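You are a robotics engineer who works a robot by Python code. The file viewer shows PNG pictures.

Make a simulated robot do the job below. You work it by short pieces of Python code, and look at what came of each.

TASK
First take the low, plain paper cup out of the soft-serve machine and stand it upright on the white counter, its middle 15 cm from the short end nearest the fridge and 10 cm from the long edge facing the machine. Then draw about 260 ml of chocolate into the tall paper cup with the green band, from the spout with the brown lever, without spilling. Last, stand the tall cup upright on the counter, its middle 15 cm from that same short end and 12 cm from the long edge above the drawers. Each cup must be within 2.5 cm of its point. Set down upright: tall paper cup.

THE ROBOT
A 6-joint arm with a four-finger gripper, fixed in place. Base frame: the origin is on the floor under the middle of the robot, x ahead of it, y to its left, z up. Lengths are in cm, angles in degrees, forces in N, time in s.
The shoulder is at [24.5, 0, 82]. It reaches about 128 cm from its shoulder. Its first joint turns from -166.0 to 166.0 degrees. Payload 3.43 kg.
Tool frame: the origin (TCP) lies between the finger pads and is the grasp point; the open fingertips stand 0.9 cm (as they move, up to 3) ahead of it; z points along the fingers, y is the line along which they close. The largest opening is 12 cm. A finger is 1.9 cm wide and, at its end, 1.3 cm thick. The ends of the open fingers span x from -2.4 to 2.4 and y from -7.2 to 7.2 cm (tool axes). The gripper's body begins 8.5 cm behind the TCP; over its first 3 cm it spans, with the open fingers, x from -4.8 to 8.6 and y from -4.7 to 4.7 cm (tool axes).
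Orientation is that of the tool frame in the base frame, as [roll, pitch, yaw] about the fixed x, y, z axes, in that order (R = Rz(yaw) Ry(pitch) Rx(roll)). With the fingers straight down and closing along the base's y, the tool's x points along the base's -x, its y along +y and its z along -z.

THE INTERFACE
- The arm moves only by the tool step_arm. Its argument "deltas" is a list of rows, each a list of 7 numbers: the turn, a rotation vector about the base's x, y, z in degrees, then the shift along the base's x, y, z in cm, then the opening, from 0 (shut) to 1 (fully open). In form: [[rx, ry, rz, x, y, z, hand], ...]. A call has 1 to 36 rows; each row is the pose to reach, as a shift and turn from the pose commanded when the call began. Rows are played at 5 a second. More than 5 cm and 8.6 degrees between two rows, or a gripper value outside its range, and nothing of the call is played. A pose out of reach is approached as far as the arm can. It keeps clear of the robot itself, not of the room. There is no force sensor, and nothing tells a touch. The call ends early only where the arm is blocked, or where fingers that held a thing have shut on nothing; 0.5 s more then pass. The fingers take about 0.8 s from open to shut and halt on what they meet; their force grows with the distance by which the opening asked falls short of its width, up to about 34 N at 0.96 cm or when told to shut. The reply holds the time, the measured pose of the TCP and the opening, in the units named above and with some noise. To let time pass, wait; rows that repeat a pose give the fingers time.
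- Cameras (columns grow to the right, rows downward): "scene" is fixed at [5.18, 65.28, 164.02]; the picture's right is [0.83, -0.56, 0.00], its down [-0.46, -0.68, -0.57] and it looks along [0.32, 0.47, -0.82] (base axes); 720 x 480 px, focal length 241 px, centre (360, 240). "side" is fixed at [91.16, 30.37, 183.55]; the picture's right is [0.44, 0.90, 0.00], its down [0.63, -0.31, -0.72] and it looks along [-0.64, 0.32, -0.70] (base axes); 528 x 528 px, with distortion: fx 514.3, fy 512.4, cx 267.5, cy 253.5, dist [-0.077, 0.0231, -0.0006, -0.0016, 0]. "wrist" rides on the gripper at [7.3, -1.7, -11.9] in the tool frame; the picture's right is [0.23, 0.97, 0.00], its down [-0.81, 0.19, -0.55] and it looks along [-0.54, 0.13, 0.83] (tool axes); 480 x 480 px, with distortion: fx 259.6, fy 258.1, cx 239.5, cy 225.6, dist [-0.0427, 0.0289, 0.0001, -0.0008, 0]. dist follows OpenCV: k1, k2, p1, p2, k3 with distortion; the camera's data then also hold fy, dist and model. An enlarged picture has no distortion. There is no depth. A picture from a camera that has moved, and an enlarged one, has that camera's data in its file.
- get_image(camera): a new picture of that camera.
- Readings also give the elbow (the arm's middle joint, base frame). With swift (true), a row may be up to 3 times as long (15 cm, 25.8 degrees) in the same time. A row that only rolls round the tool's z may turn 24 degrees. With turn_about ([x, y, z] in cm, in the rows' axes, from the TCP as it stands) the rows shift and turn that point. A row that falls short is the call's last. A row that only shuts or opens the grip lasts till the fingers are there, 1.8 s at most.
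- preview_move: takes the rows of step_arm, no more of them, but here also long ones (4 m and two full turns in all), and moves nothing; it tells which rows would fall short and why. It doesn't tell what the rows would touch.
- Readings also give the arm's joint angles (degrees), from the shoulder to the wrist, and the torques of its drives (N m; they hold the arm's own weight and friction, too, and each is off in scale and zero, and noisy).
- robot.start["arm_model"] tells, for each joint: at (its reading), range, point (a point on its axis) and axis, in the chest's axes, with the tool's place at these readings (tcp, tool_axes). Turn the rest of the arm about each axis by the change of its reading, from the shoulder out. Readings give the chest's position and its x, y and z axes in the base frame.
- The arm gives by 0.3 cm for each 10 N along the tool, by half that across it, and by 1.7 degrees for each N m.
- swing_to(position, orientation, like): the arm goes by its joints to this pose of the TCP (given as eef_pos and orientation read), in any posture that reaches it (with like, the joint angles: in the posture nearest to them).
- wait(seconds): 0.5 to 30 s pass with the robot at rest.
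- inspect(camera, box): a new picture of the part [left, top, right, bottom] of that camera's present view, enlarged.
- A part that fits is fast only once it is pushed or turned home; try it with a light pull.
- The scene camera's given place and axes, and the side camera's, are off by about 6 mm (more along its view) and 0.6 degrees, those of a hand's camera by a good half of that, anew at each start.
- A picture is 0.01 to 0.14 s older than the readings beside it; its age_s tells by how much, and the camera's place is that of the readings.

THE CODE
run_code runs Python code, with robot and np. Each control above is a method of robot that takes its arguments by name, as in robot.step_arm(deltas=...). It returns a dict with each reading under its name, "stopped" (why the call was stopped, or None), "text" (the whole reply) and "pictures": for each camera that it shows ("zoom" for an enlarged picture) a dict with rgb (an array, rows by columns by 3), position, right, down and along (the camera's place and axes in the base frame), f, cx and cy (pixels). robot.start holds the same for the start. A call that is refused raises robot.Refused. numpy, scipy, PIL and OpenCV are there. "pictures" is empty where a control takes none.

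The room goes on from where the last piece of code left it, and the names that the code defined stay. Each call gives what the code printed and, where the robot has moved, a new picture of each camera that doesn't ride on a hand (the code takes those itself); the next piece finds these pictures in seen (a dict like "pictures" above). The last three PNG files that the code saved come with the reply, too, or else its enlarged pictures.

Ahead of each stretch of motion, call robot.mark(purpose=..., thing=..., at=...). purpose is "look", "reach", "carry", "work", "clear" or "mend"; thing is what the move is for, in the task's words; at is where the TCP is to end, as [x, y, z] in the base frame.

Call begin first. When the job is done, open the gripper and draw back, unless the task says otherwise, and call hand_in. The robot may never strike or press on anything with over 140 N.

Request:
begin()

```text
The code runs in /workdir/runs/start0.
t: 0.0
eef_pos: [4.39, 36.02, 142.76]
orientation: [179.9, -0.1, -179.9]
opening: 11.97
joint angles: [-121.9, 7.5, 0.0, 35.9, -0.6, 90.3, 121.9]
joint torques: [1.78, -20.21, 1.18, -13.34, 0.28, 0.17, -0.03]
elbow: [20.85, 5.43, 131.43]
chest position: [25.68, -0.06, 81.64]
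chest axes: [[0.9999, 0.0, -0.0132], [0.0, 1.0, 0.0], [0.0132, 0.0, 0.9999]]
at 0 s; pictures: scene, side
```

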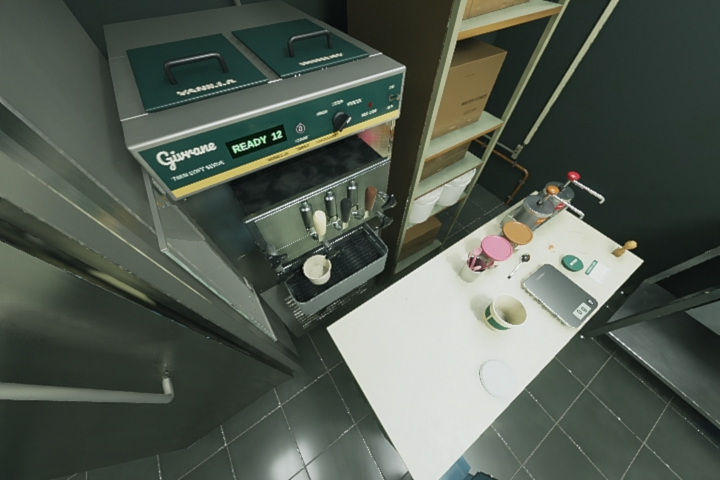

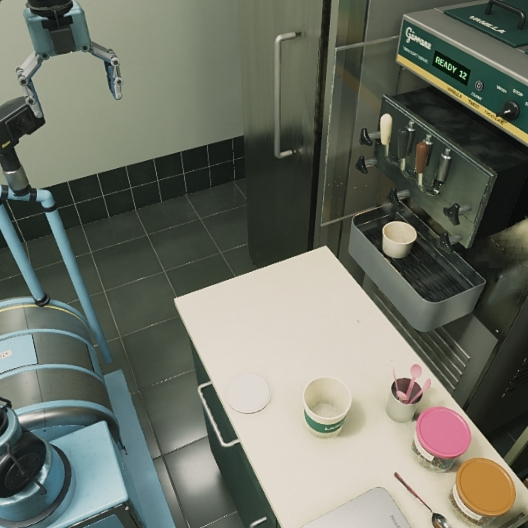

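```python
print(robot.start.keys())
print(robot.start['text'])
print(robot.start['arm_model'])
from PIL import Image
def save(p,name): Image.fromarray(p['rgb']).save(name)
for k,p in robot.start['pictures'].items():
    print(k,{a:b for a,b in p.items() if a!='rgb'})
r=robot.inspect(camera='scene',box=[230,150,420,330]); z1=r['pictures']['zoom']; save(z1,'z1.png'); print({a:b for a,b in z1.items() if a!='rgb'}, z1['rgb'].shape)
r=robot.inspect(camera='side',box=[320,80,528,340]); z2=r['pictures']['zoom']; save(z2,'z2.png'); print({a:b for a,b in z2.items() if a!='rgb'}, z2['rgb'].shape)
r=robot.get_image(camera='wrist'); w0=r['pictures']['wrist']; save(w0,'w0.png'); print({a:b for a,b in w0.items() if a!='rgb'})
```

```text
dict_keys(['stopped', 'text', 't', 'eef_pos', 'orientation', 'opening', 'joint angles', 'joint torques', 'elbow', 'chest position', 'chest axes', 'pictures', 'arm_model'])
t: 0.0
eef_pos: [4.39, 36.02, 142.76]
orientation: [179.9, -0.1, -179.9]
opening: 11.97
joint angles: [-121.9, 7.5, 0.0, 35.9, -0.6, 90.3, 121.9]
joint torques: [1.78, -20.21, 1.18, -13.34, 0.28, 0.17, -0.03]
elbow: [20.85, 5.43, 131.43]
chest position: [25.68, -0.06, 81.64]
chest axes: [[0.9999, 0.0, -0.0132], [0.0, 1.0, 0.0], [0.0132, 0.0, 0.9999]]
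{'at': [-121.88, 7.53, 0.0, 35.91, -0.63, 90.29, 121.87], 'range': [[-164.0, 164.0], [-52.0, 84.0], [0.0, 0.0], [28.0, 167.0], [-164.0, 164.0], [-115.0, 115.0], [-172.0, 172.0]], 'point': [[-0.87, 0.0, -15.66], [-1.08, 0.0, 0.34], [-2.31, 1.66, 15.14], [-5.18, 5.54, 49.68], [-19.33, 27.54, 85.28], [-24.62, 36.03, 85.21], [-24.45, 36.04, 78.71]], 'axis': [[0.0132, 0.0, -0.9999], [0.0, 0.0, 0.0], [0.0, 0.0, 0.0], [0.0, 0.0, 0.0], [-0.5281, 0.8492, -0.0069], [-0.8489, -0.5281, -0.0222], [0.0252, 0.0015, -0.9997]], 'slides': [False, False, False, False, False, False, False], 'tcp': [-24.0, 36.07, 60.92], 'tool_axes': [[-0.9997, -0.0001, -0.0252], [-0.0001, 1.0, 0.0015], [0.0252, 0.0015, -0.9997]]}
scene {'position': array([  5.18,  65.28, 164.02]), 'right': array([ 0.8308, -0.5566,  0.    ]), 'down': array([-0.4584, -0.6842, -0.5672]), 'along': array([ 0.3157,  0.4712, -0.8236]), 'f': 241.3, 'cx': 360.0, 'cy': 240.0, 'age_s': 0.101}
wrist {'position': array([ -3.18,  34.27, 154.72]), 'right': array([-0.2303,  0.9731,  0.0024]), 'down': array([0.8117, 0.1908, 0.5521]), 'along': array([ 0.5367,  0.1292, -0.8338]), 'f': 259.6, 'cx': 239.5, 'cy': 225.6, 'fy': 258.1, 'dist': array([-0.0427,  0.0289,  0.0001, -0.0008,  0.    ]), 'model': 'radial', 'age_s': 0.034}
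side {'position': array([ 91.16,  30.37, 183.55]), 'right': array([0.4402, 0.8979, 0.    ]), 'down': array([ 0.6265, -0.3071, -0.7164]), 'along': array([-0.6432,  0.3154, -0.6977]), 'f': 514.3, 'cx': 267.5, 'cy': 253.5, 'fy': 512.4, 'dist': array([-0.077 ,  0.0231, -0.0006, -0.0016,  0.    ]), 'model': 'radial', 'age_s': 0.094}
{'position': array([  5.18,  65.28, 164.02]), 'right': array([ 0.8308, -0.5566,  0.    ]), 'down': array([-0.4584, -0.6842, -0.5672]), 'along': array([ 0.3157,  0.4712, -0.8236]), 'f': 643.4, 'cx': 453.3, 'cy': 240.0, 'age_s': 0.101} (480, 720, 3)
{'position': array([ 91.16,  30.37, 183.55]), 'right': array([0.4402, 0.8979, 0.    ]), 'down': array([ 0.6265, -0.3071, -0.7164]), 'along': array([-0.6432,  0.3154, -0.6977]), 'f': 1013.5, 'cx': -42.0, 'cy': 352.6, 'age_s': 0.094} (528, 528, 3)
{'position': array([ -3.18,  34.27, 154.72]), 'right': array([-0.2303,  0.9731,  0.0024]), 'down': array([0.8117, 0.1908, 0.5521]), 'along': array([ 0.5367,  0.1292, -0.8338]), 'f': 259.6, 'cx': 239.5, 'cy': 225.6, 'fy': 258.1, 'dist': array([-0.0427,  0.0289,  0.0001, -0.0008,  0.    ]), 'model': 'radial', 'age_s': 0.034}
at 0 s; pictures: z1.png, z2.png, w0.png
```

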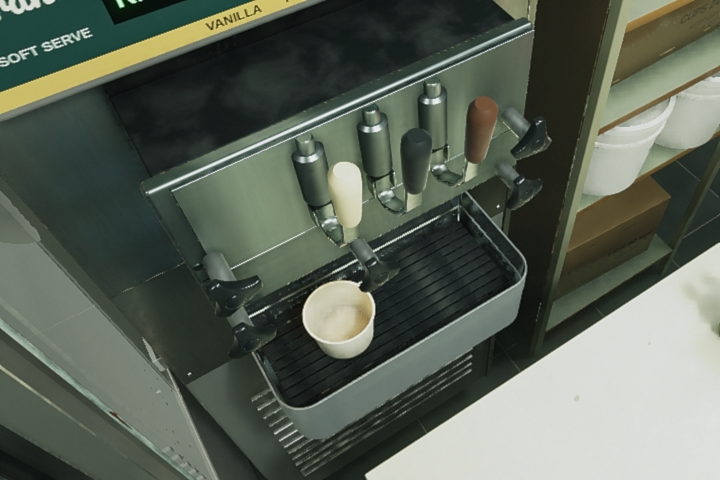

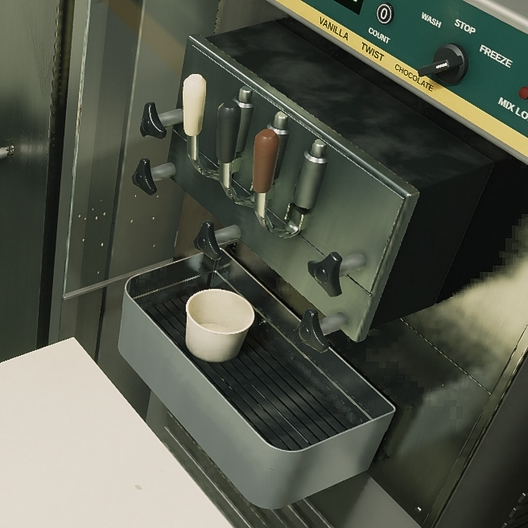

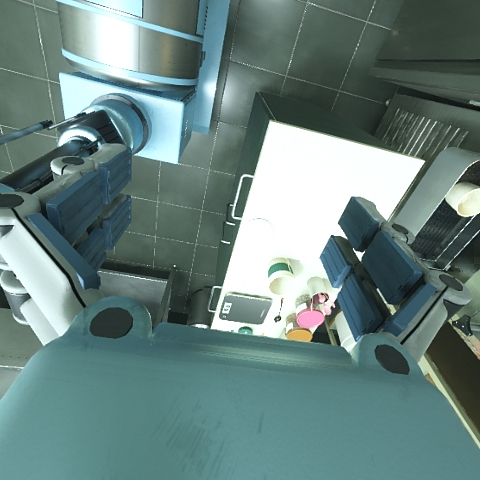

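```python
import cv2
from scipy.spatial.transform import Rotation as Rot
def ray(p,u,v):
    fx=p['f']; fy=p.get('fy',fx)
    if 'dist' in p and p['dist'] is not None:
        K=np.array([[fx,0,p['cx']],[0,fy,p['cy']],[0,0,1.]])
        x,y=cv2.undistortPointsIter(np.array([[[u,v]]],float),K,np.array(p['dist'],float),None,None,(3,100,1e-9))[0,0]
    else: x,y=(u-p['cx'])/fx,(v-p['cy'])/fy
    d=p['right']*x+p['down']*y+p['along']
    return np.array(p['position'],float),d/np.linalg.norm(d)
def proj(p,P):
    P=np.atleast_2d(np.array(P,float))-p['position']
    x=P@p['right'];y=P@p['down'];z=P@p['along']; x=x/z;y=y/z
    fx=p['f']; fy=p.get('fy',fx)
    if 'dist' in p and p['dist'] is not None:
        k1,k2,p1,p2,k3=p['dist']; r2=x*x+y*y; s=1+k1*r2+k2*r2*r2+k3*r2**3
        x,y=x*s+2*p1*x*y+p2*(r2+2*x*x), y*s+p1*(r2+2*y*y)+2*p2*x*y
    return np.c_[p['cx']+fx*x,p['cy']+fy*y]
def tri(*obs):
    A=np.zeros((3,3));b=np.zeros(3);rs=[]
    for p,u,v in obs:
        o,d=ray(p,u,v);M=np.eye(3)-np.outer(d,d);A+=M;b+=M@o;rs.append((o,M))
    X=np.linalg.solve(A,b)
    return X.round(2),[round(float(np.linalg.norm(M@(X-o))),2) for o,M in rs]
def onz(p,u,v,z):
    o,d=ray(p,u,v);return (o+d*(z-o[2])/d[2]).round(2)
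def zoom(cam,box,name):
    z=robot.inspect(camera=cam,box=box)['pictures']['zoom']; save(z,name); return z
S0=robot.start['pictures']['scene'];D0=robot.start['pictures']['side']
a1=zoom('scene',[285,170,405,250],'a1.png')
a2=zoom('side',[365,100,475,210],'a2.png')
a3=zoom('scene',[120,60,420,220],'a3.png')
```

```text
at 0 s; pictures: a1.png, a2.png, a3.png
```

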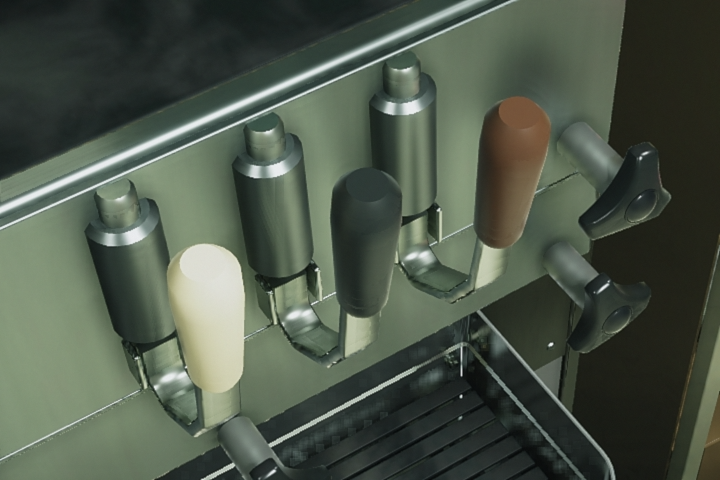

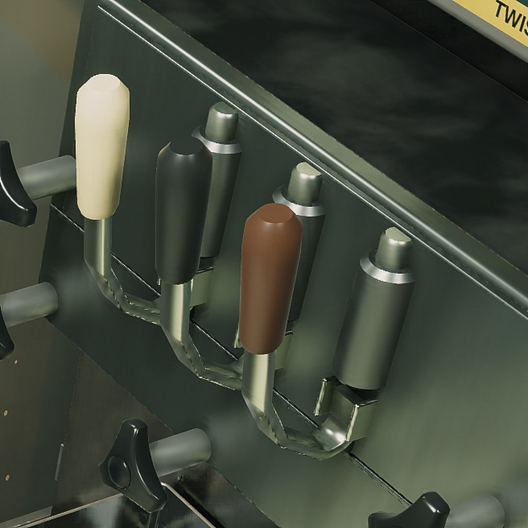

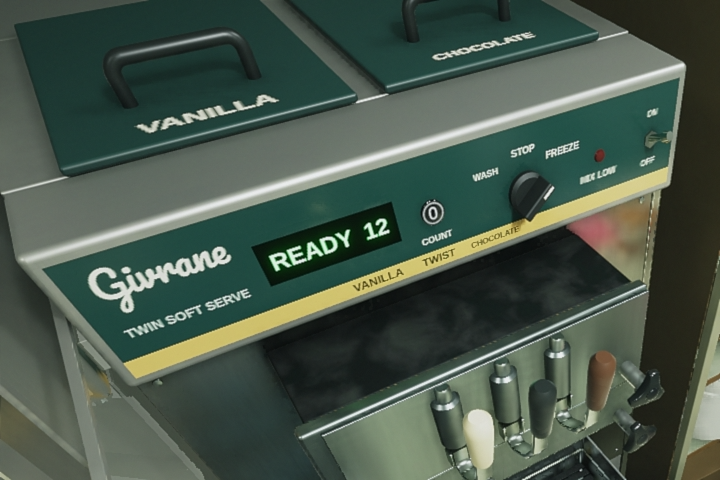

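```python
b1=zoom('scene',[275,225,395,315],'b1.png')
b2=zoom('side',[345,185,490,335],'b2.png')
b3=zoom('scene',[440,150,660,420],'b3.png')
```

```text
at 0 s; pictures: b1.png, b2.png, b3.png
```

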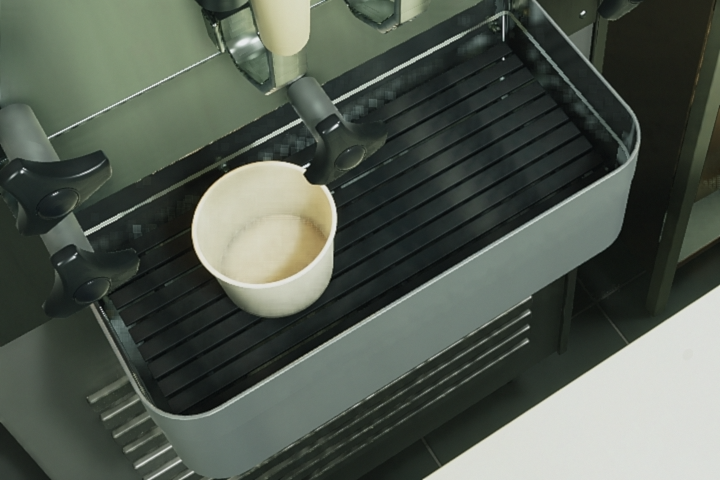

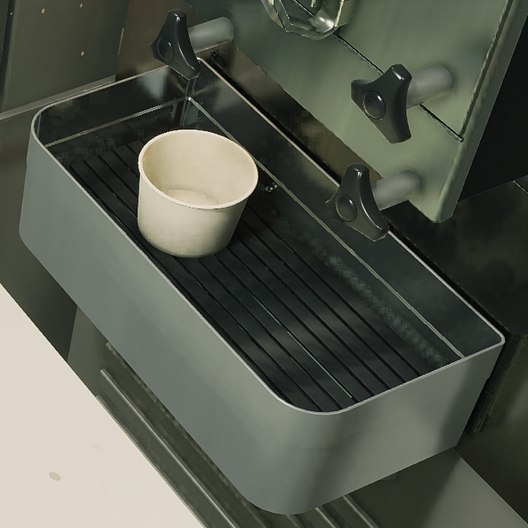

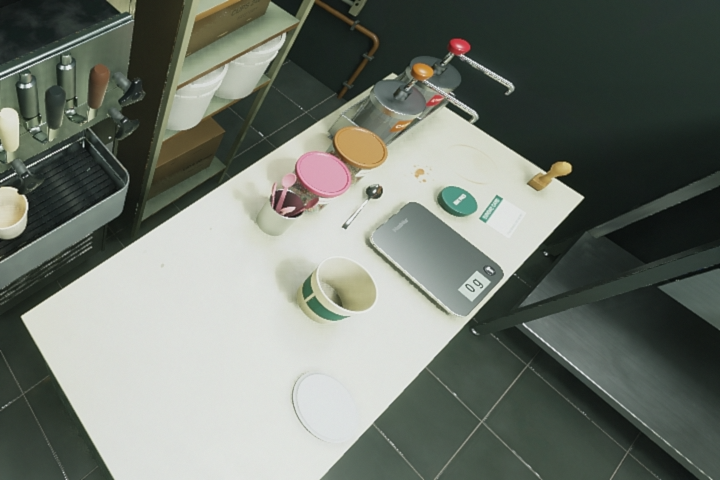

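```python
c1=zoom('scene',[445,275,565,355],'c1.png')
c2=zoom('side',[280,360,375,455],'c2.png')
c3=zoom('side',[160,215,350,405],'c3.png')
print('brown top',tri((a1,519,112),(a2,275,213)))
print('black top',tri((a1,366,184),(a2,185,146)))
print('white top',tri((a1,203,261),(a2,104,81)))
print('piston3 top',tri((a1,402,61),(a2,397,234)))
print('piston2 top',tri((a1,263,122),(a2,307,169)))
print('piston1 top',tri((a1,115,190),(a2,224,108)))
```

```text
brown top (array([ 27.57,  94.73, 129.72]), [0.5, 0.5])
black top (array([ 21.48,  94.79, 129.65]), [0.46, 0.46])
white top (array([ 15.46,  94.82, 129.71]), [0.5, 0.5])
piston3 top (array([ 27.52, 102.2 , 126.54]), [0.53, 0.53])
piston2 top (array([ 21.47, 102.27, 126.49]), [0.49, 0.49])
piston1 top (array([ 15.4 , 102.31, 126.43]), [0.51, 0.51])
at 0 s; pictures: c1.png, c2.png, c3.png
```

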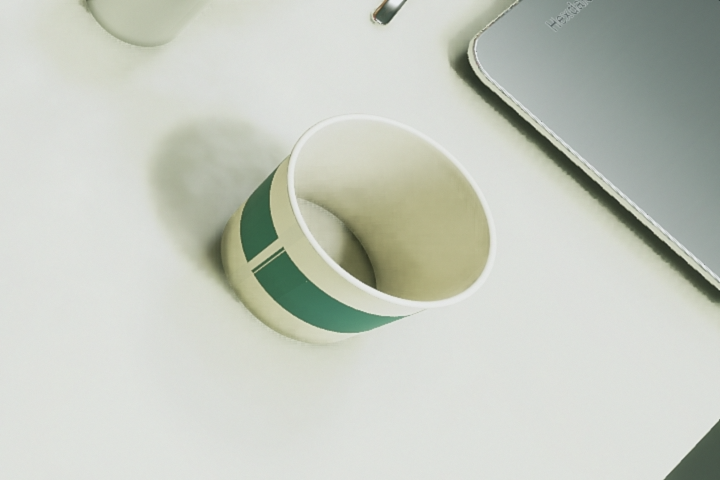

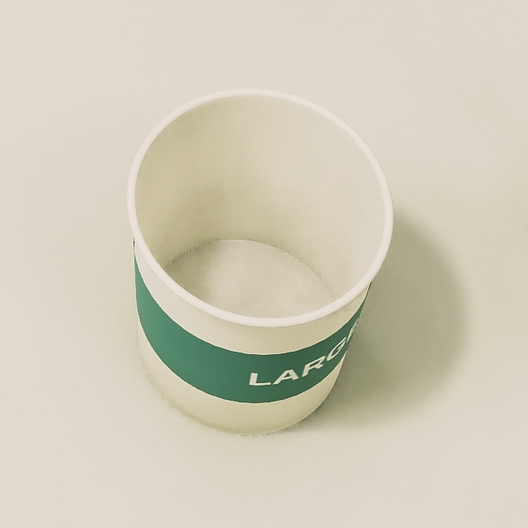

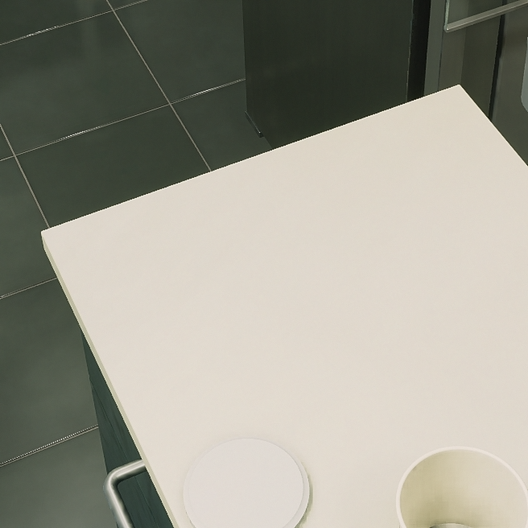

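```python
d1=zoom('wrist',[240,90,440,290],'d1.png')
d2=zoom('wrist',[210,205,350,345],'d2.png')
d3=zoom('wrist',[380,130,480,230],'d3.png')
print('corner machine',tri((b3,21,316),(c3,460,84)))
```

```text
corner machine (array([ 7.97, 87.87, 88.86]), [0.79, 0.79])
at 0 s; pictures: d1.png, d2.png, d3.png
```

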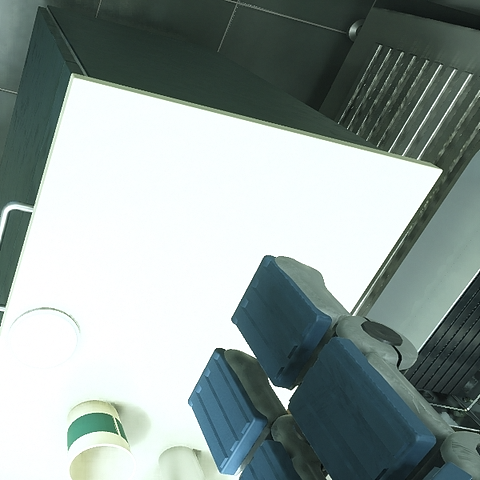

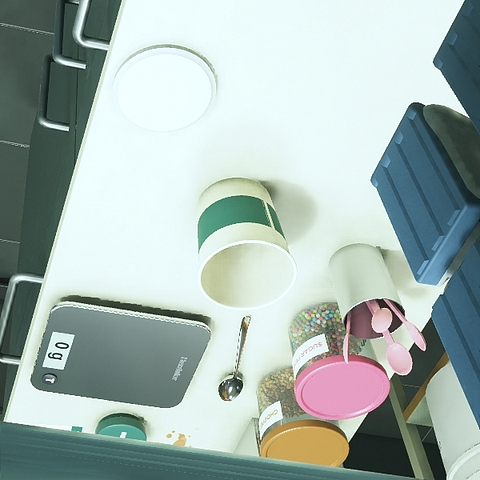

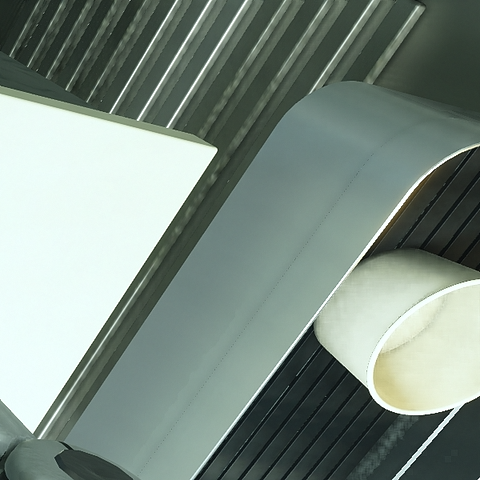

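```python
from scipy.optimize import least_squares
print('cornerM',tri((b3,21,316),(c3,460,84),(d3,217,150)),tri((c3,460,84),(d3,217,150)),tri((b3,21,316),(d3,217,150)))
print('cornerD',tri((c3,41,232),(d1,72,74)))
def circ_res(p,pts,c,r):
    out=[]
    for u,v in pts:
        o,d=ray(p,u,v);X=o+d*(c[2]-o[2])/d[2]
        out.append(np.hypot(*(X-c)[:2])-r)
    return out
def fitc(obs,x0):
    s=least_squares(lambda x:np.concatenate([circ_res(p,pts,x[:3],x[3]) for p,pts in obs]),x0)
    return s.x.round(2),np.abs(s.fun).max().round(2)
tall=[(c1,[(357,114),(495,245),(430,308),(288,180),(440,148),(330,267)]),(c2,[(250,88),(394,215),(270,327),(127,200),(350,127),(170,287)]),(d2,[(247,240),(297,272),(246,308),(199,274)])]
low=[(b1,[(270,161),(337,215),(260,288),(192,232)]),(b2,[(195,129),(258,172),(203,209),(138,164)]),(d3,[(367,378),(420,415),(475,280),(400,318)])]
for nm,ob,x0 in(('tall',tall,[35,60,100,5]),('low',low,[15,100,100,4])):
    print(nm,fitc(ob,x0),fitc(ob[:2],x0),fitc(ob[1:],x0))
def circ(c,r,n=72):
    t=np.linspace(0,2*np.pi,n);return np.c_[c[0]+r*np.cos(t),c[1]+r*np.sin(t),np.full(n,c[2])]
def overlay(p,curves,name,scale=1,box=None):
    im=p['rgb'].copy()
    if scale!=1: im=cv2.resize(im,None,fx=scale,fy=scale,interpolation=cv2.INTER_CUBIC)
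    cols=[(255,0,0),(0,0,255),(255,0,255),(0,200,0),(255,140,0),(0,200,200)]
    for i,c in enumerate(curves):
        for u,v in proj(p,c):
            if abs(u)<1e4 and abs(v)<1e4: cv2.circle(im,(int(round((u+.5)*scale-.5)),int(round((v+.5)*scale-.5))),1,cols[i%6],-1)
    if box is not None: im=im[box[1]*scale:box[3]*scale,box[0]*scale:box[2]*scale]
    Image.fromarray(im).save(name)
e1=zoom('scene',[440,190,590,290],'e1.png')
e2=zoom('side',[358,358,528,528],'e2.png')
e3=zoom('scene',[370,340,580,480],'e3.png')
```

```text
cornerM (array([ 7.93, 87.88, 88.72]), [0.74, 0.84, 0.11]) (array([ 7.94, 88.51, 88.42]), [0.42, 0.42]) (array([ 7.69, 86.79, 89.9 ]), [0.02, 0.02])
cornerD (array([ 7.76, 45.29, 88.31]), [0.63, 0.63])
tall (array([51.62, 61.23, 98.69,  4.51]), np.float64(0.8)) (array([51.62, 61.26, 98.75,  4.53]), np.float64(0.75)) (array([51.87, 61.74, 98.33,  4.52]), np.float64(0.5))
low (array([ 14.8 , 106.41,  91.8 ,   4.64]), np.float64(0.86)) (array([ 14.87, 106.35,  91.95,   4.63]), np.float64(0.91)) (array([ 14.69, 107.3 ,  91.37,   4.79]), np.float64(0.41))
at 0 s; pictures: e1.png, e2.png, e3.png
```

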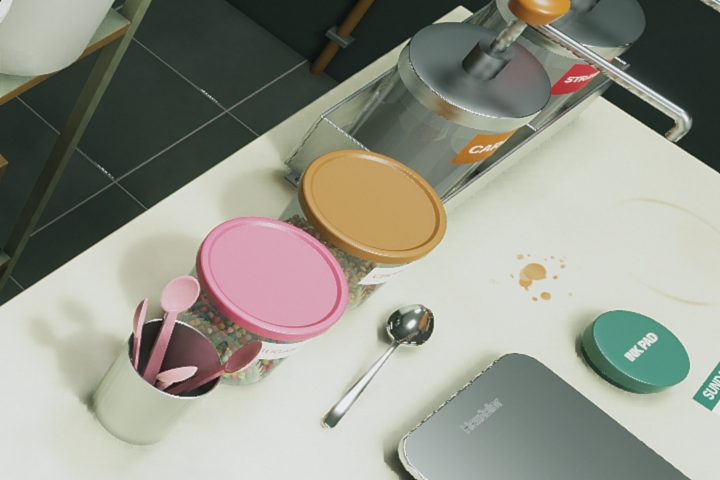

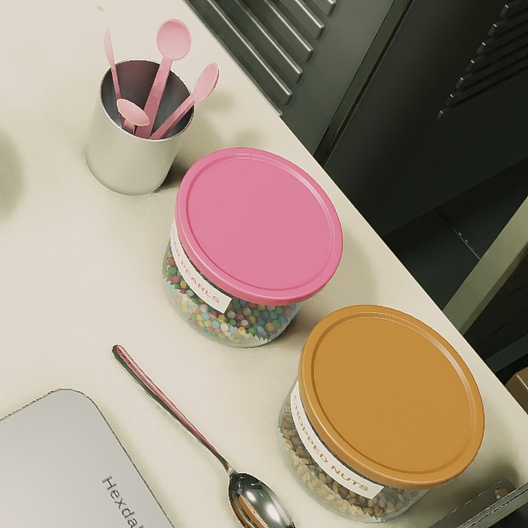

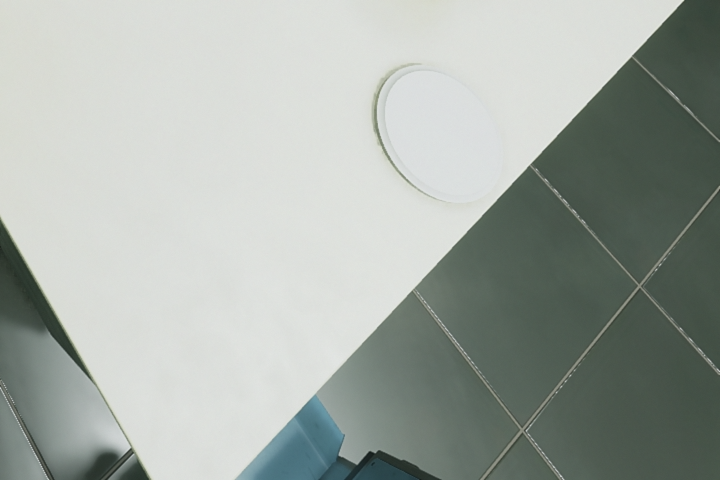

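```python
g1=zoom('side',[0,0,140,140],'g1.png')
P0=np.array(robot.start['eef_pos']);R0=Rot.from_euler('xyz',robot.start['orientation'],degrees=True)
tips=np.array([[x,y,0.9] for x in(-2.4,-0.5,0.5,2.4) for y in (-7.2,-6,6,7.2)])
overlay(g1,[P0+R0.apply(tips)],'g1.png',2)
g2=zoom('side',[290,0,528,238],'g2.png')
g3=zoom('scene',[100,120,370,380],'g3.png')
```

```text
at 0 s; pictures: g1.png, g2.png, g3.png
```

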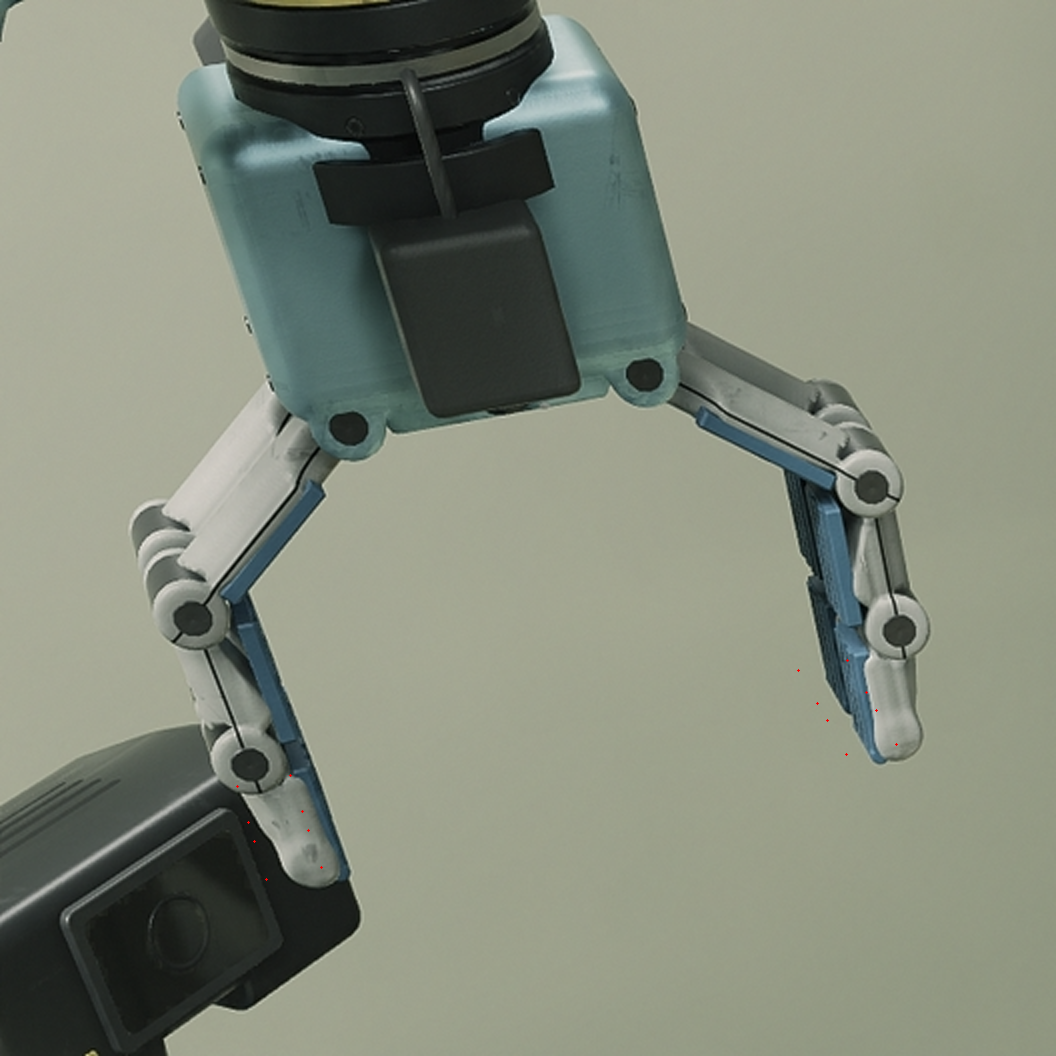

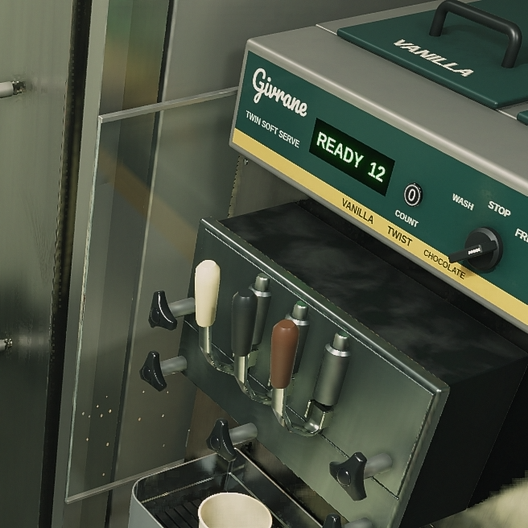

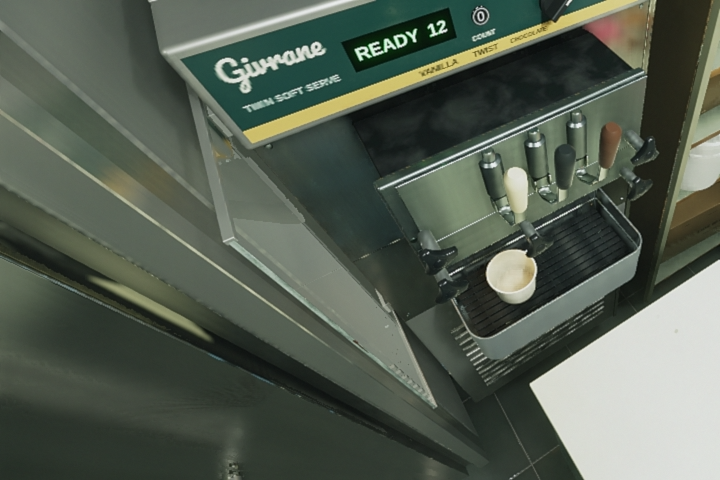

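```python
def camname(p):
    if np.allclose(p['position'],S0['position']): return 'scene'
    if np.allclose(p['position'],D0['position']): return 'side'
    return 'wrist'
CAL={'scene':np.zeros(6),'side':np.zeros(6),'wrist':np.zeros(6)}
def fix(p,cal=None):
    if p.get('fixed'): return p
    c=(cal or CAL)[camname(p)]
    M=np.c_[p['right'],p['down'],p['along']]
    M2=M@Rot.from_rotvec(np.radians(c[3:])).as_matrix()
    q=dict(p);q['position']=p['position']+M@c[:3];q['right'],q['down'],q['along']=M2.T;q['fixed']=True
    return q
PTS={'brown':[(a1,519,112),(a2,275,213)],'black':[(a1,366,184),(a2,185,146)],'white':[(a1,203,261),(a2,104,81)],
'p3':[(a1,402,61),(a2,397,234)],'p2':[(a1,263,122),(a2,307,169)],'p1':[(a1,115,190),(a2,224,108)],
'cM':[(b3,21,316),(c3,460,84),(d3,217,150)],'cD':[(c3,41,232),(d1,72,74)],
'spoon':[(e1,327,425),(e2,115,347),(d2,247,317)],
'pspoon':[(e1,180,293),(e2,174,39),(d2,400,359)],
'spot':[(b1,687,355),(b2,55,476)],
'guardT':[(g3,225,242),(g2,99,118)],'guardB':[(g3,435,406),(g2,67,501)],
'count':[(a3,433,213),(g2,413,194)],
'dispTL':[(a3,252,246),(g2,317,118)],'dispBR':[(a3,401,239),(g2,386,196)],
}
KNOWN=[(g1,347/2,880/2,P0+R0.apply([-2.4,-6,0.9])),(g1,880/2,763/2,P0+R0.apply([-2.4,6,0.9]))]
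CIRC={'tall':(tall,[51.6,61.2,98.7,4.5]),'low':(low,[14.8,106.4,91.8,4.6])}
# counter edges: (edge id, picture, u, v)
EDG=[('M',b3,21,316),('M',b1,425,479),('M',b1,719,282),('M',e1,0,306),('M',e1,460,5),('M',c3,527,164),('M',e2,184,0),('M',e2,527,414),('M',d3,33,435),('M',d1,351,314),
('D',e3,236,479),('D',e3,685,0),('D',b3,584,198),('D',c3,41,232),('D',d1,72,74),('D',d2,125,0),('D',d2,4,420),
('F',e3,0,218),('F',e3,151,479),('F',b3,21,316),('F',c3,41,232),('F',c3,460,84),('F',d1,72,74),('F',d3,217,150),('F',d3,0,94)]
def BA():
    names=list(PTS);cn=list(CIRC)
    x0=np.r_[np.zeros(18),np.concatenate([tri(*PTS[n])[0] for n in names]),np.concatenate([CIRC[n][1] for n in cn]),[89,0,87.5,45,7.8]]
    def un(x):
        cal={'scene':x[:6],'side':x[6:12],'wrist':x[12:18]};k=18
        P={n:x[k+3*i:k+3*i+3] for i,n in enumerate(names)};k+=3*len(names)
        C={n:x[k+4*i:k+4*i+4] for i,n in enumerate(cn)};k+=4*len(cn)
        return cal,P,C,x[k:]
    def res(x):
        cal,P,C,T=un(x);r=[]
        for n,s in(('scene',1),('side',1),('wrist',.55)):
            r+=list(cal[n]/(np.array([.35,.35,.6,.35,.35,.35])*s))
        cache={}
        def F(p):
            if id(p) not in cache: cache[id(p)]=fix(p,cal)
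            return cache[id(p)]
        def pr(p,u,v,X,s):
            q=F(p);z=(X-q['position'])@q['along']
            return list((proj(q,X)[0]-[u,v])*z/q['f']/s)
        for n in names:
            for p,u,v in PTS[n]: r+=pr(p,u,v,P[n],.12)
        for p,u,v,X in KNOWN: r+=pr(p,u,v,X,.25)
        for n in cn:
            for p,pts in CIRC[n][0]: r+=list(np.array(circ_res(F(p),pts,C[n][:3],C[n][3]))/.12)
        z,th,yM,yD,xF=T;c,s=np.cos(np.radians(th)),np.sin(np.radians(th))
        for e,p,u,v in EDG:
            o,d=ray(F(p),u,v);X=o+d*(z-o[2])/d[2];a=c*X[0]+s*X[1];b=-s*X[0]+c*X[1]
            r.append({'M':b-yM,'D':b-yD,'F':a-xF}[e]/.15)
        for n in('cM','cD','spot'): r.append((P[n][2]-z)/.05)
        r.append((P['brown'][2]-P['white'][2])/.05);r.append((P['p1'][2]-P['p3'][2])/.05)
        r+=list((P['guardT']-P['guardB'])[:2]/.3)
        return np.array(r)
    s=least_squares(res,x0,loss='soft_l1')
    cal,P,C,T=un(s.x)
    print('rms',np.sqrt((s.fun**2).mean()),'max',np.abs(s.fun).max())
    for k in cal: print(k,cal[k].round(2))
    for k in P: print(k,P[k].round(2))
    for k in C: print(k,C[k].round(2))
    print('table z,th,yM,yD,xF',T.round(2))
    return cal,P,C,T
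cal,PP,CC,TT=BA();CAL.update(cal)
```

```text
rms 2.209138871107456 max 20.518554327148816
scene [-0.13 -0.07  0.18  0.17  0.08 -0.13]
side [-0.14 -0.11  0.2   0.01 -0.47  0.19]
wrist [ 0.03  0.06  0.14 -0.08 -0.03 -0.01]
brown [ 27.21  94.15 130.01]
black [ 21.19  94.17 129.95]
white [ 15.25  94.16 130.02]
p3 [ 27.17 101.52 126.83]
p2 [ 21.18 101.52 126.83]
p1 [ 15.22 101.48 126.83]
cM [ 7.95 87.18 89.44]
cD [ 7.8  44.62 89.43]
spoon [66.59 67.32 89.91]
pspoon [ 55.74  77.3  102.06]
spot [32.46 84.37 89.42]
guardT [ -7.63  95.29 135.64]
guardB [-7.44 95.32 81.43]
count [ 21.41 112.05 135.81]
dispTL [  6.79 112.16 137.76]
dispBR [ 18.14 112.29 134.25]
tall [51.53 60.92 98.97  4.46]
low [ 14.85 105.54  92.37   4.53]
table z,th,yM,yD,xF [8.943e+01 3.000e-02 8.727e+01 4.468e+01 7.940e+00]
at 0 s; pictures: none, as the robot has not moved
```

```python
def T(*obs): return tri(*[(fix(p),u,v) for p,u,v in obs])
for n in PTS: print(n,T(*PTS[n]))
for e,p,u,v in EDG: print(e,camname(p),u,v,onz(fix(p),u,v,TT[0]))
for n in CIRC:
    for p,pts in CIRC[n][0]: print(n,camname(p),np.round(circ_res(fix(p),pts,CC[n][:3],CC[n][3]),2))
for p,u,v,X in KNOWN: print(proj(fix(p),X),u,v)
```

```text
brown (array([ 27.21,  94.17, 129.97]), [0.02, 0.02])
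black (array([ 21.19,  94.17, 129.95]), [0.02, 0.02])
white (array([ 15.26,  94.13, 130.06]), [0.02, 0.02])
p3 (array([ 27.17, 101.52, 126.83]), [0.04, 0.04])
p2 (array([ 21.18, 101.52, 126.83]), [0.0, 0.0])
p1 (array([ 15.21, 101.49, 126.82]), [0.03, 0.03])
cM (array([ 7.95, 87.18, 89.47]), [0.03, 0.04, 0.06])
cD (array([ 7.78, 44.66, 89.3 ]), [0.12, 0.12])
spoon (array([66.59, 67.32, 89.9 ]), [0.05, 0.02, 0.05])
pspoon (array([ 55.96,  77.36, 102.16]), [0.61, 0.25, 0.5])
spot (array([32.45, 83.48, 87.86]), [1.59, 1.59])
guardT (array([ -7.66,  95.31, 135.62]), [0.03, 0.03])
guardB (array([-7.41, 95.31, 81.46]), [0.05, 0.05])
count (array([ 21.41, 112.05, 135.81]), [0.06, 0.06])
dispTL (array([  6.8 , 112.16, 137.76]), [0.03, 0.03])
dispBR (array([ 18.15, 112.3 , 134.24]), [0.03, 0.03])
M scene 21 316 [ 7.92 87.2  89.43]
M scene 425 479 [15.07 87.11 89.43]
M scene 719 282 [37.26 87.37 89.43]
M scene 0 306 [54.71 87.24 89.43]
M scene 460 5 [112.61  87.3   89.43]
M side 527 164 [19.81 87.29 89.43]
M side 184 0 [47.85 87.37 89.43]
M side 527 414 [80.61 87.29 89.43]
M wrist 33 435 [27.13 87.32 89.43]
M wrist 351 314 [27.14 87.48 89.43]
D scene 236 479 [12.53 44.62 89.43]
D scene 685 0 [65.27 44.74 89.43]
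D scene 584 198 [112.64  44.84  89.43]
D side 41 232 [ 7.88 44.76 89.43]
D wrist 72 74 [ 7.76 44.51 89.43]
D wrist 125 0 [31.59 44.76 89.43]
D wrist 4 420 [91.55 44.69 89.43]
F scene 0 218 [ 7.86 64.61 89.43]
F scene 151 479 [ 7.94 47.69 89.43]
F scene 21 316 [ 7.92 87.2  89.43]
F side 41 232 [ 7.88 44.76 89.43]
F side 460 84 [ 7.89 87.25 89.43]
F wrist 72 74 [ 7.76 44.51 89.43]
F wrist 217 150 [ 7.99 87.15 89.43]
F wrist 0 94 [ 7.95 73.84 89.43]
tall scene [-0.    0.07  0.04 -0.1  -0.06  0.02]
tall side [0.02 0.07 0.07 0.03 0.   0.01]
tall wrist [-0.07  0.07 -0.08 -0.13]
low scene [-0.03  0.02 -0.02 -0.03]
low side [ 0.08  0.    0.08 -0.01]
low wrist [-0.03 -0.04 -0.   -0.  ]
[[177.81854997 439.19355296]] 173.5 440.0
[[439.02450024 381.39023682]] 440.0 381.5
at 0 s; pictures: none, as the robot has not moved
```

```python
PTS['spot']=[(b3,162,265),(b2,55,476)];del PTS['pspoon']
cal,PP,CC,TT=BA();CAL.update(cal)
def Z(p,u,v,z): return onz(fix(p),u,v,z)
def ON(p,u,v,ax,val):
    o,d=ray(fix(p),u,v);return (o+d*(val-o[ax])/d[ax]).round(2)
print('tray back right top',T((a1,478,311),(b2,505,340)))
print('plate top-left',T((z1,141,186),(z2,190,37)))
print('plate top-right',T((z1,532,24),(z2,418,192)))
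print('knob mid',T((b1,349,158),(b2,166,51)))
print('knob RU',T((a1,641,206),(b2,373,105)))
print('knob RL',T((a1,617,320),(b2,346,209)))
print('knob LU',T((b1,57,203),(z2,147,122)))
print('knob LL',T((b1,91,290),(z2,139,179)))
h1=zoom('scene',[335,172,395,232],'h1.png')
h2=zoom('side',[400,130,470,200],'h2.png')
h3=zoom('side',[420,190,508,278],'h3.png')
```

```text
rms 0.40454999994880014 max 1.3874915179568268
scene [-0.24 -0.1   0.24  0.14  0.11 -0.14]
side [-0.1  -0.1   0.08 -0.02 -0.49  0.23]
wrist [ 0.01  0.05  0.19 -0.02 -0.02  0.01]
brown [ 27.18  94.27 129.92]
black [ 21.15  94.28 129.85]
white [ 15.2   94.28 129.92]
p3 [ 27.15 101.65 126.72]
p2 [ 21.15 101.65 126.72]
p1 [ 15.18 101.61 126.72]
cM [ 7.93 87.24 89.33]
cD [ 7.77 44.6  89.32]
spoon [66.66 67.35 89.71]
spot [33.42 80.93 89.33]
guardT [ -7.7   95.39 135.57]
guardB [-7.51 95.41 81.23]
count [ 21.39 112.2  135.71]
dispTL [  6.74 112.31 137.67]
dispBR [ 18.11 112.45 134.14]
tall [51.57 60.94 98.8   4.47]
low [ 14.83 105.64  92.21   4.54]
table z,th,yM,yD,xF [8.933e+01 3.000e-02 8.731e+01 4.468e+01 7.910e+00]
tray back right top (array([ 39.12, 113.11,  92.44]), [0.44, 0.44])
plate top-left (array([  2.85, 103.14, 127.03]), [0.29, 0.29])
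plate top-right (array([ 38.77, 103.04, 127.16]), [0.39, 0.39])
knob mid (array([ 17.84,  97.37, 108.59]), [0.01, 0.01])
knob RU (array([ 36.13,  96.89, 117.68]), [0.0, 0.0])
knob RL (array([ 36.17,  97.31, 109.33]), [0.0, 0.0])
knob LU (array([  4.76,  96.79, 118.1 ]), [0.13, 0.13])
knob LL (array([  4.16,  97.35, 109.43]), [0.01, 0.01])
at 0 s; pictures: h1.png, h2.png, h3.png
```

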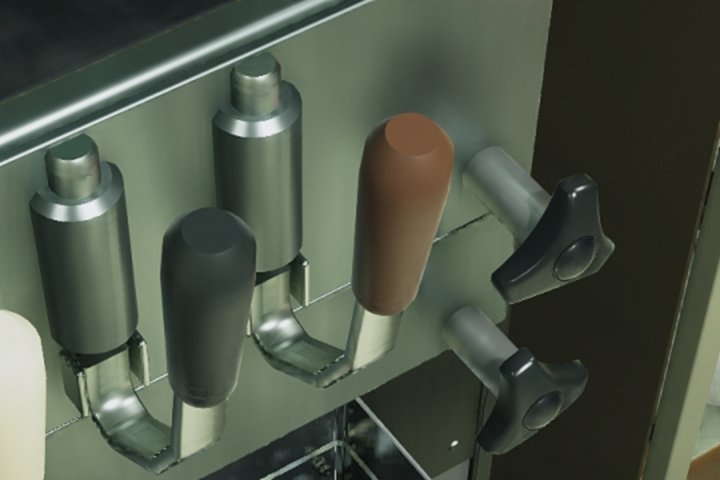

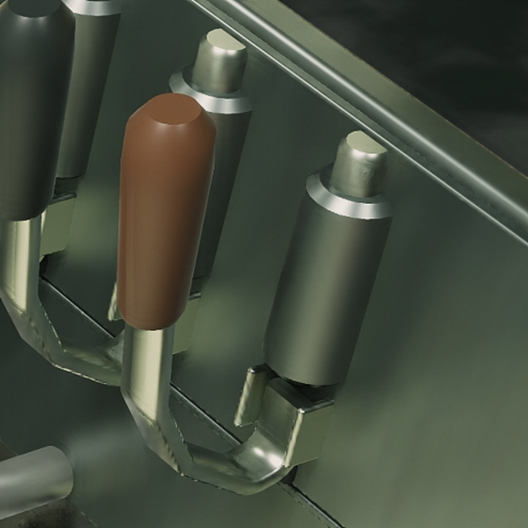

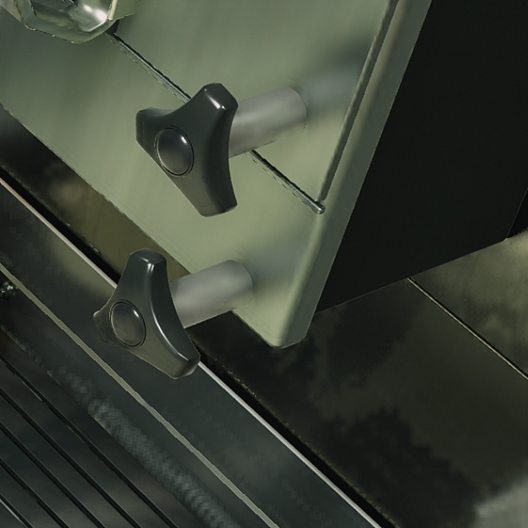

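```python
def lineax(ax,obs):
    # line parallel to axis ax
    A=[];b=[];k=[i for i in range(3) if i!=ax]
    for p,u,v in obs:
        o,d=ray(fix(p),u,v);n=np.array([-d[k[1]],d[k[0]]]);n/=np.linalg.norm(n);A.append(n);b.append(n@o[k])
    A=np.array(A);b=np.array(b);s=np.linalg.lstsq(A,b,rcond=None)[0]
    return s.round(2),(A@s-b).round(2)
print('tray front rim y,z',lineax(0,[(b1,250,390),(b1,580,191),(b2,100,204),(b2,250,368),(d3,300,339),(d3,200,468)]))
print('tray right rim x,z',lineax(1,[(b1,560,30),(b1,620,98),(b2,400,385),(b2,480,353)]))
print('tray left rim x,z',lineax(1,[(b1,110,338),(b1,140,393),(b2,80,94),(b2,140,73)]))
print('plate bottom y,z',lineax(0,[(h1,300,420),(h1,440,355),(h3,262,339),(h3,100,189)]))
print('plate bottom at y=103',ON(h1,300,420,1,103),ON(h3,278,347,1,103),ON(h3,100,189,1,103))
print('block bottom',ON(h3,316,312,0,37.5),ON(h3,508,239,0,37.5))
print('lever', [ (n,ON(h2,u,v,0,27.15)) for n,u,v in[('top',176,108),('handle bottom',152,318),('bend',145,420),('b2',170,462),('b3',230,480),('b4',265,460),('piv',280,400)]])
print('cheek right',[ON(h2,u,v,0,28.3) for u,v in[(305,411),(335,401),(285,467),(318,458)]],[ON(h1,u,v,0,28.2) for u,v in[(307,263),(306,305)]])
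print('handle width',ON(h2,122,140,1,94.27),ON(h2,215,150,1,94.27))
ct=CC['tall'];cl=CC['low']
for z in (85,86,87): print('low bottom',z,Z(b1,278,318,z),Z(b2,188,257,z),Z(d3,400,249,z),Z(d3,314,330,z))
print(fitc([(fix(b1),[(278,318),(240,307),(316,299)]),(fix(b2),[(188,257),(150,241),(220,249)]),(fix(d3),[(400,249),(314,330)])],[14.8,105.6,86,3.5]))
print(fitc([(fix(c1),[(222,250),(260,321),(325,344)]),(fix(c2),[(243,433),(170,404),(310,411)]),(fix(d2),[(235,177),(200,200),(268,193)])],[51.5,61,89.3,3.5]))
overlay(fix(b1),[circ(cl[:3],cl[3]),circ([*cl[:2],86],3.8)],'o1.png')
overlay(fix(c2),[circ(ct[:3],ct[3]),circ([*ct[:2],89.33],3.7)],'o2.png')
overlay(fix(c1),[circ(ct[:3],ct[3]),circ([*ct[:2],89.33],3.7)],'o3.png')
```

```text
tray front rim y,z (array([96.4 , 92.32]), array([ 0.08, -0.03, -0.12,  0.01, -0.01,  0.07]))
tray right rim x,z (array([39.05, 92.3 ]), array([ 0.02, -0.02,  0.07, -0.07]))
tray left rim x,z (array([ 3.55, 92.45]), array([ 0.02, -0.02, -0.02,  0.02]))
plate bottom y,z (array([102.51, 108.03]), array([-0.14,  0.13,  0.07, -0.07]))
plate bottom at y=103 [ 29.41 103.   107.54] [ 38.3  103.   107.66] [ 28.26 103.   107.62]
block bottom [ 37.5  105.51 107.72] [ 37.5  115.06 107.57]
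lever [('top', array([ 27.15,  94.44, 129.84])), ('handle bottom', array([ 27.15,  95.39, 122.85])), ('bend', array([ 27.15,  96.07, 119.12])), ('b2', array([ 27.15,  97.46, 117.16])), ('b3', array([ 27.15, 100.05, 115.61])), ('b4', array([ 27.15, 101.25, 115.94])), ('piv', array([ 27.15, 101.19, 118.14]))]
cheek right [array([ 28.3 , 101.03, 118.56]), array([ 28.3 , 102.13, 118.55]), array([ 28.3 , 100.86, 116.6 ]), array([ 28.3, 102.1, 116.5])] [array([ 28.2 , 100.65, 118.83]), array([ 28.2 , 100.71, 116.79])]
handle width [ 25.65  94.27 128.06] [ 29.02  94.27 129.67]
low bottom 85 [ 13.18 102.85  85.  ] [ 17.04 104.58  85.  ] [ 11.63 105.62  85.  ] [ 17.75 104.16  85.  ]
low bottom 86 [ 13.08 102.38  86.  ] [ 17.79 103.82  86.  ] [ 11.42 104.59  86.  ] [ 17.45 103.16  86.  ]
low bottom 87 [ 12.97 101.91  87.  ] [ 18.54 103.07  87.  ] [ 11.21 103.57  87.  ] [ 17.15 102.15  87.  ]
(array([ 14.81, 105.58,  86.28,   3.69]), np.float64(0.1))
(array([51.58, 60.91, 89.44,  3.62]), np.float64(0.2))
at 0 s; pictures: o1.png, o2.png, o3.png
```

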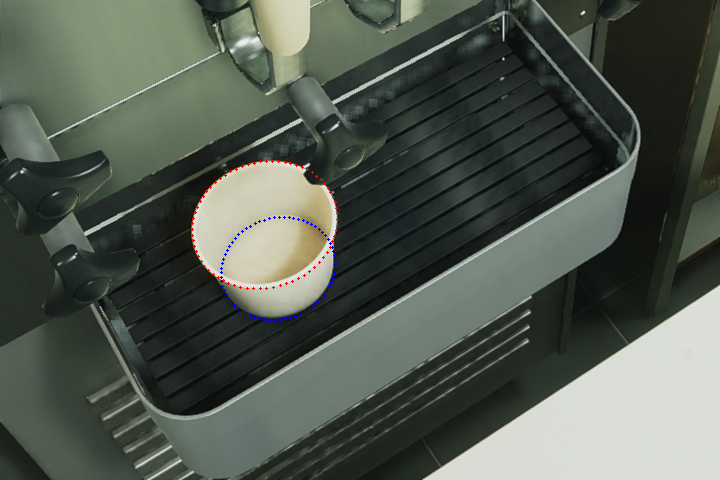

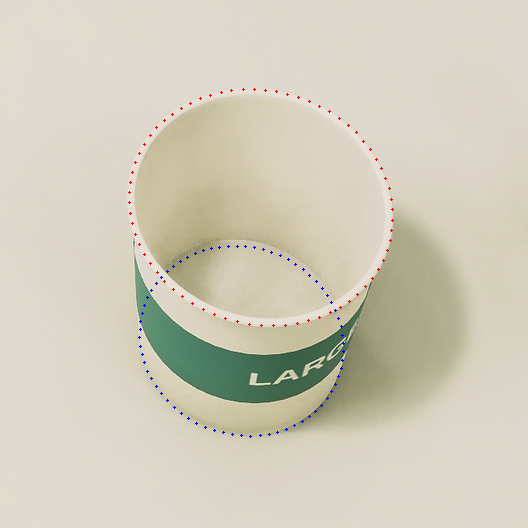

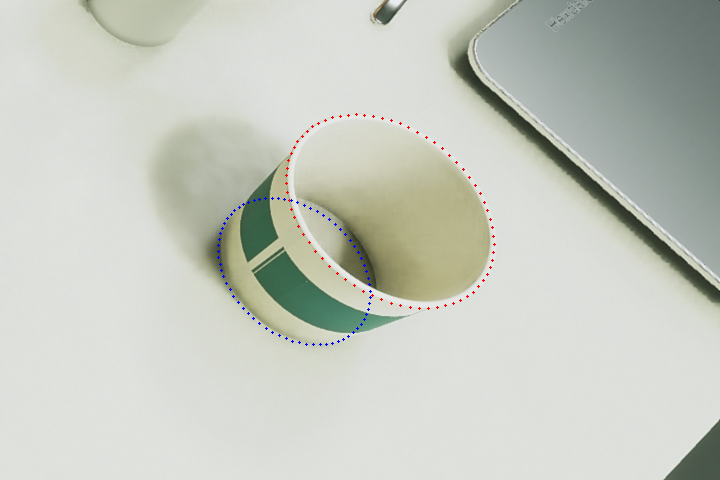

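```python
print('fridge handle low',T((S0,167,396),(D0,277,156)))
print('knob mid lobes',[ON(b1,u,v,1,97.9) for u,v in[(313,183),(386,131),(325,121)]],[ON(b2,u,v,1,97.9) for u,v in[(177,11),(194,78),(152,46)]])
print('knob RL lobes',[ON(h3,u,v,1,97.9) for u,v in[(147,252),(187,375),(96,318)]])
print('knob LL lobes',[ON(b1,u,v,1,97.9) for u,v in[(50,314),(137,260),(58,252)]])
print('lid',Z(e3,440,133,89.8),'scale',Z(b3,368,238,91),Z(b3,460,314,91))
def ori(az,th):
    a,t=np.radians([az,th]);h=np.array([np.cos(a),np.sin(a),0]);up=np.array([0,0,1.])
    z=h*np.cos(t)-up*np.sin(t);x=-h*np.sin(t)-up*np.cos(t)
    return Rot.from_matrix(np.c_[x,np.cross(z,x),z])
CMD={'p':P0.copy(),'R':R0,'h':1.0}
from scipy.interpolate import PchipInterpolator
from scipy.spatial.transform import Slerp
from scipy.ndimage import gaussian_filter1d
def plan(wps,v=4.0,w=7.0,blend=3.0,acc=1.0):
    """wps: list of (pos,R,hand[,v]); smooth path with eased speed; returns list of (p,R,h)"""
    ps=[CMD['p']]+[np.array(x[0],float) for x in wps];Rs=[CMD['R']]+[x[1] for x in wps];hs=[CMD['h']]+[x[2] for x in wps]
    vs=[x[3] if len(x)>3 else v for x in wps]
    L=[max(np.linalg.norm(ps[i+1]-ps[i]),np.degrees((Rs[i+1]*Rs[i].inv()).magnitude())*vs[i]/w,1e-3) for i in range(len(wps))]
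    s=np.r_[0,np.cumsum(L)];N=max(200,int(s[-1]/.05));ss=np.linspace(0,s[-1],N);ds=ss[1]
    Pp=np.array([np.interp(ss,s,np.array(ps)[:,k]) for k in range(3)]).T
    rv=(Slerp(s,Rot.concatenate(Rs))(np.clip(ss,0,s[-1]))*Rs[0].inv()).as_rotvec()
    A=np.c_[Pp,rv];H=np.interp(ss,s,hs)
    if blend>0 and len(wps)>1:
        B=np.r_[2*A[0]-A[:0:-1],A,2*A[-1]-A[-2::-1]]
        A=gaussian_filter1d(B,blend/2/ds,axis=0,mode='nearest')[N-1:2*N-1]
    vm=np.array(vs)[np.clip(np.searchsorted(s,ss,side='right')-1,0,len(vs)-1)].astype(float);vm[0]=vm[-1]=0
    for i in range(1,N): vm[i]=min(vm[i],np.sqrt(vm[i-1]**2+2*acc*ds))
    for i in range(N-2,-1,-1): vm[i]=min(vm[i],np.sqrt(vm[i+1]**2+2*acc*ds))
    t=np.r_[0,np.cumsum(2*ds/(vm[1:]+vm[:-1]))];n=int(np.ceil(t[-1]));out=[]
    for k in range(1,n+1):
        tt=t[-1]*k/n;a=np.array([np.interp(tt,t,A[:,j]) for j in range(6)])
        out.append((a[:3],Rot.from_rotvec(a[3:])*Rs[0],float(np.clip(np.interp(tt,t,H),0,1))))
    out[-1]=(ps[-1],Rs[-1],hs[-1])
    return out
def rows(path): return [[*map(float,np.degrees((R*CMD['R'].inv()).as_rotvec())),*map(float,p-CMD['p']),float(h)] for p,R,h in path]
LAST={}
def play(path,quiet=False):
    for i in range(0,len(path),36):
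        part=path[i:i+36];r=robot.step_arm(deltas=rows(part))
        CMD.update(p=np.array(part[-1][0],float),R=part[-1][1],h=part[-1][2]);LAST.update(r)
        if not quiet or r['stopped']: print(r['text'],'\ncmd',CMD['p'].round(2),CMD['R'].as_euler('xyz',degrees=True).round(1),'stopped',r['stopped'])
        if r['stopped']: raise RuntimeError('stopped')
    return r
RL=ori(80,36);GL=np.array([14.83,105.62,92.0]);zl=RL.apply([0,0,1])
path=plan([(GL-19*zl,RL,1.0)],v=4.5)
print(len(path),path[-1][0]);print(robot.preview_move(deltas=rows(path))['text'])
for p,R in[(GL,RL),([22.9,77.3,95.1],ori(85,36)),([51.57,60.93,98],ori(66,30)),([47,51,104],ori(66,30)),([27.15,105.6,94.7],ori(90,30)),([27.15,94.7,127],ori(90,45)),([22.9,56.7,98],ori(90,30)),([22.9,45,106],ori(90,30))]:
    print(p,robot.preview_move(deltas=rows([(np.array(p),R,1)]))['text'])
```

```text
fridge handle low (array([-34.35,  94.26,  90.68]), [0.43, 0.43])
knob mid lobes [array([ 15.9 ,  97.9 , 107.22]), array([ 20.3,  97.9, 108.3]), array([ 17.16,  97.9 , 111.93])] [array([ 17.52,  97.9 , 111.56]), array([ 20.43,  97.9 , 107.93]), array([ 15.77,  97.9 , 107.38])]
knob RL lobes [array([ 35.51,  97.9 , 112.16]), array([ 38.84,  97.9 , 108.9 ]), array([ 34.19,  97.9 , 107.81])]
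knob LL lobes [array([  2.05,  97.9 , 108.33]), array([  6.59,  97.9 , 108.87]), array([  3.75,  97.9 , 112.78])]
lid [39.49 50.08 89.8 ] scale [67.72 63.56 91.  ] [68.54 46.64 91.  ]
20 [ 12.16079779  90.48220204 103.16791979]
every row is in reach
[ 14.83 105.62  92.  ] every row is in reach
[22.9, 77.3, 95.1] every row is in reach
[51.57, 60.93, 98] every row is in reach
[47, 51, 104] every row is in reach
[27.15, 105.6, 94.7] every row is in reach
[27.15, 94.7, 127] every row is in reach
[22.9, 56.7, 98] every row is in reach
[22.9, 45, 106] every row is in reach
at 0 s; pictures: scene, side
```

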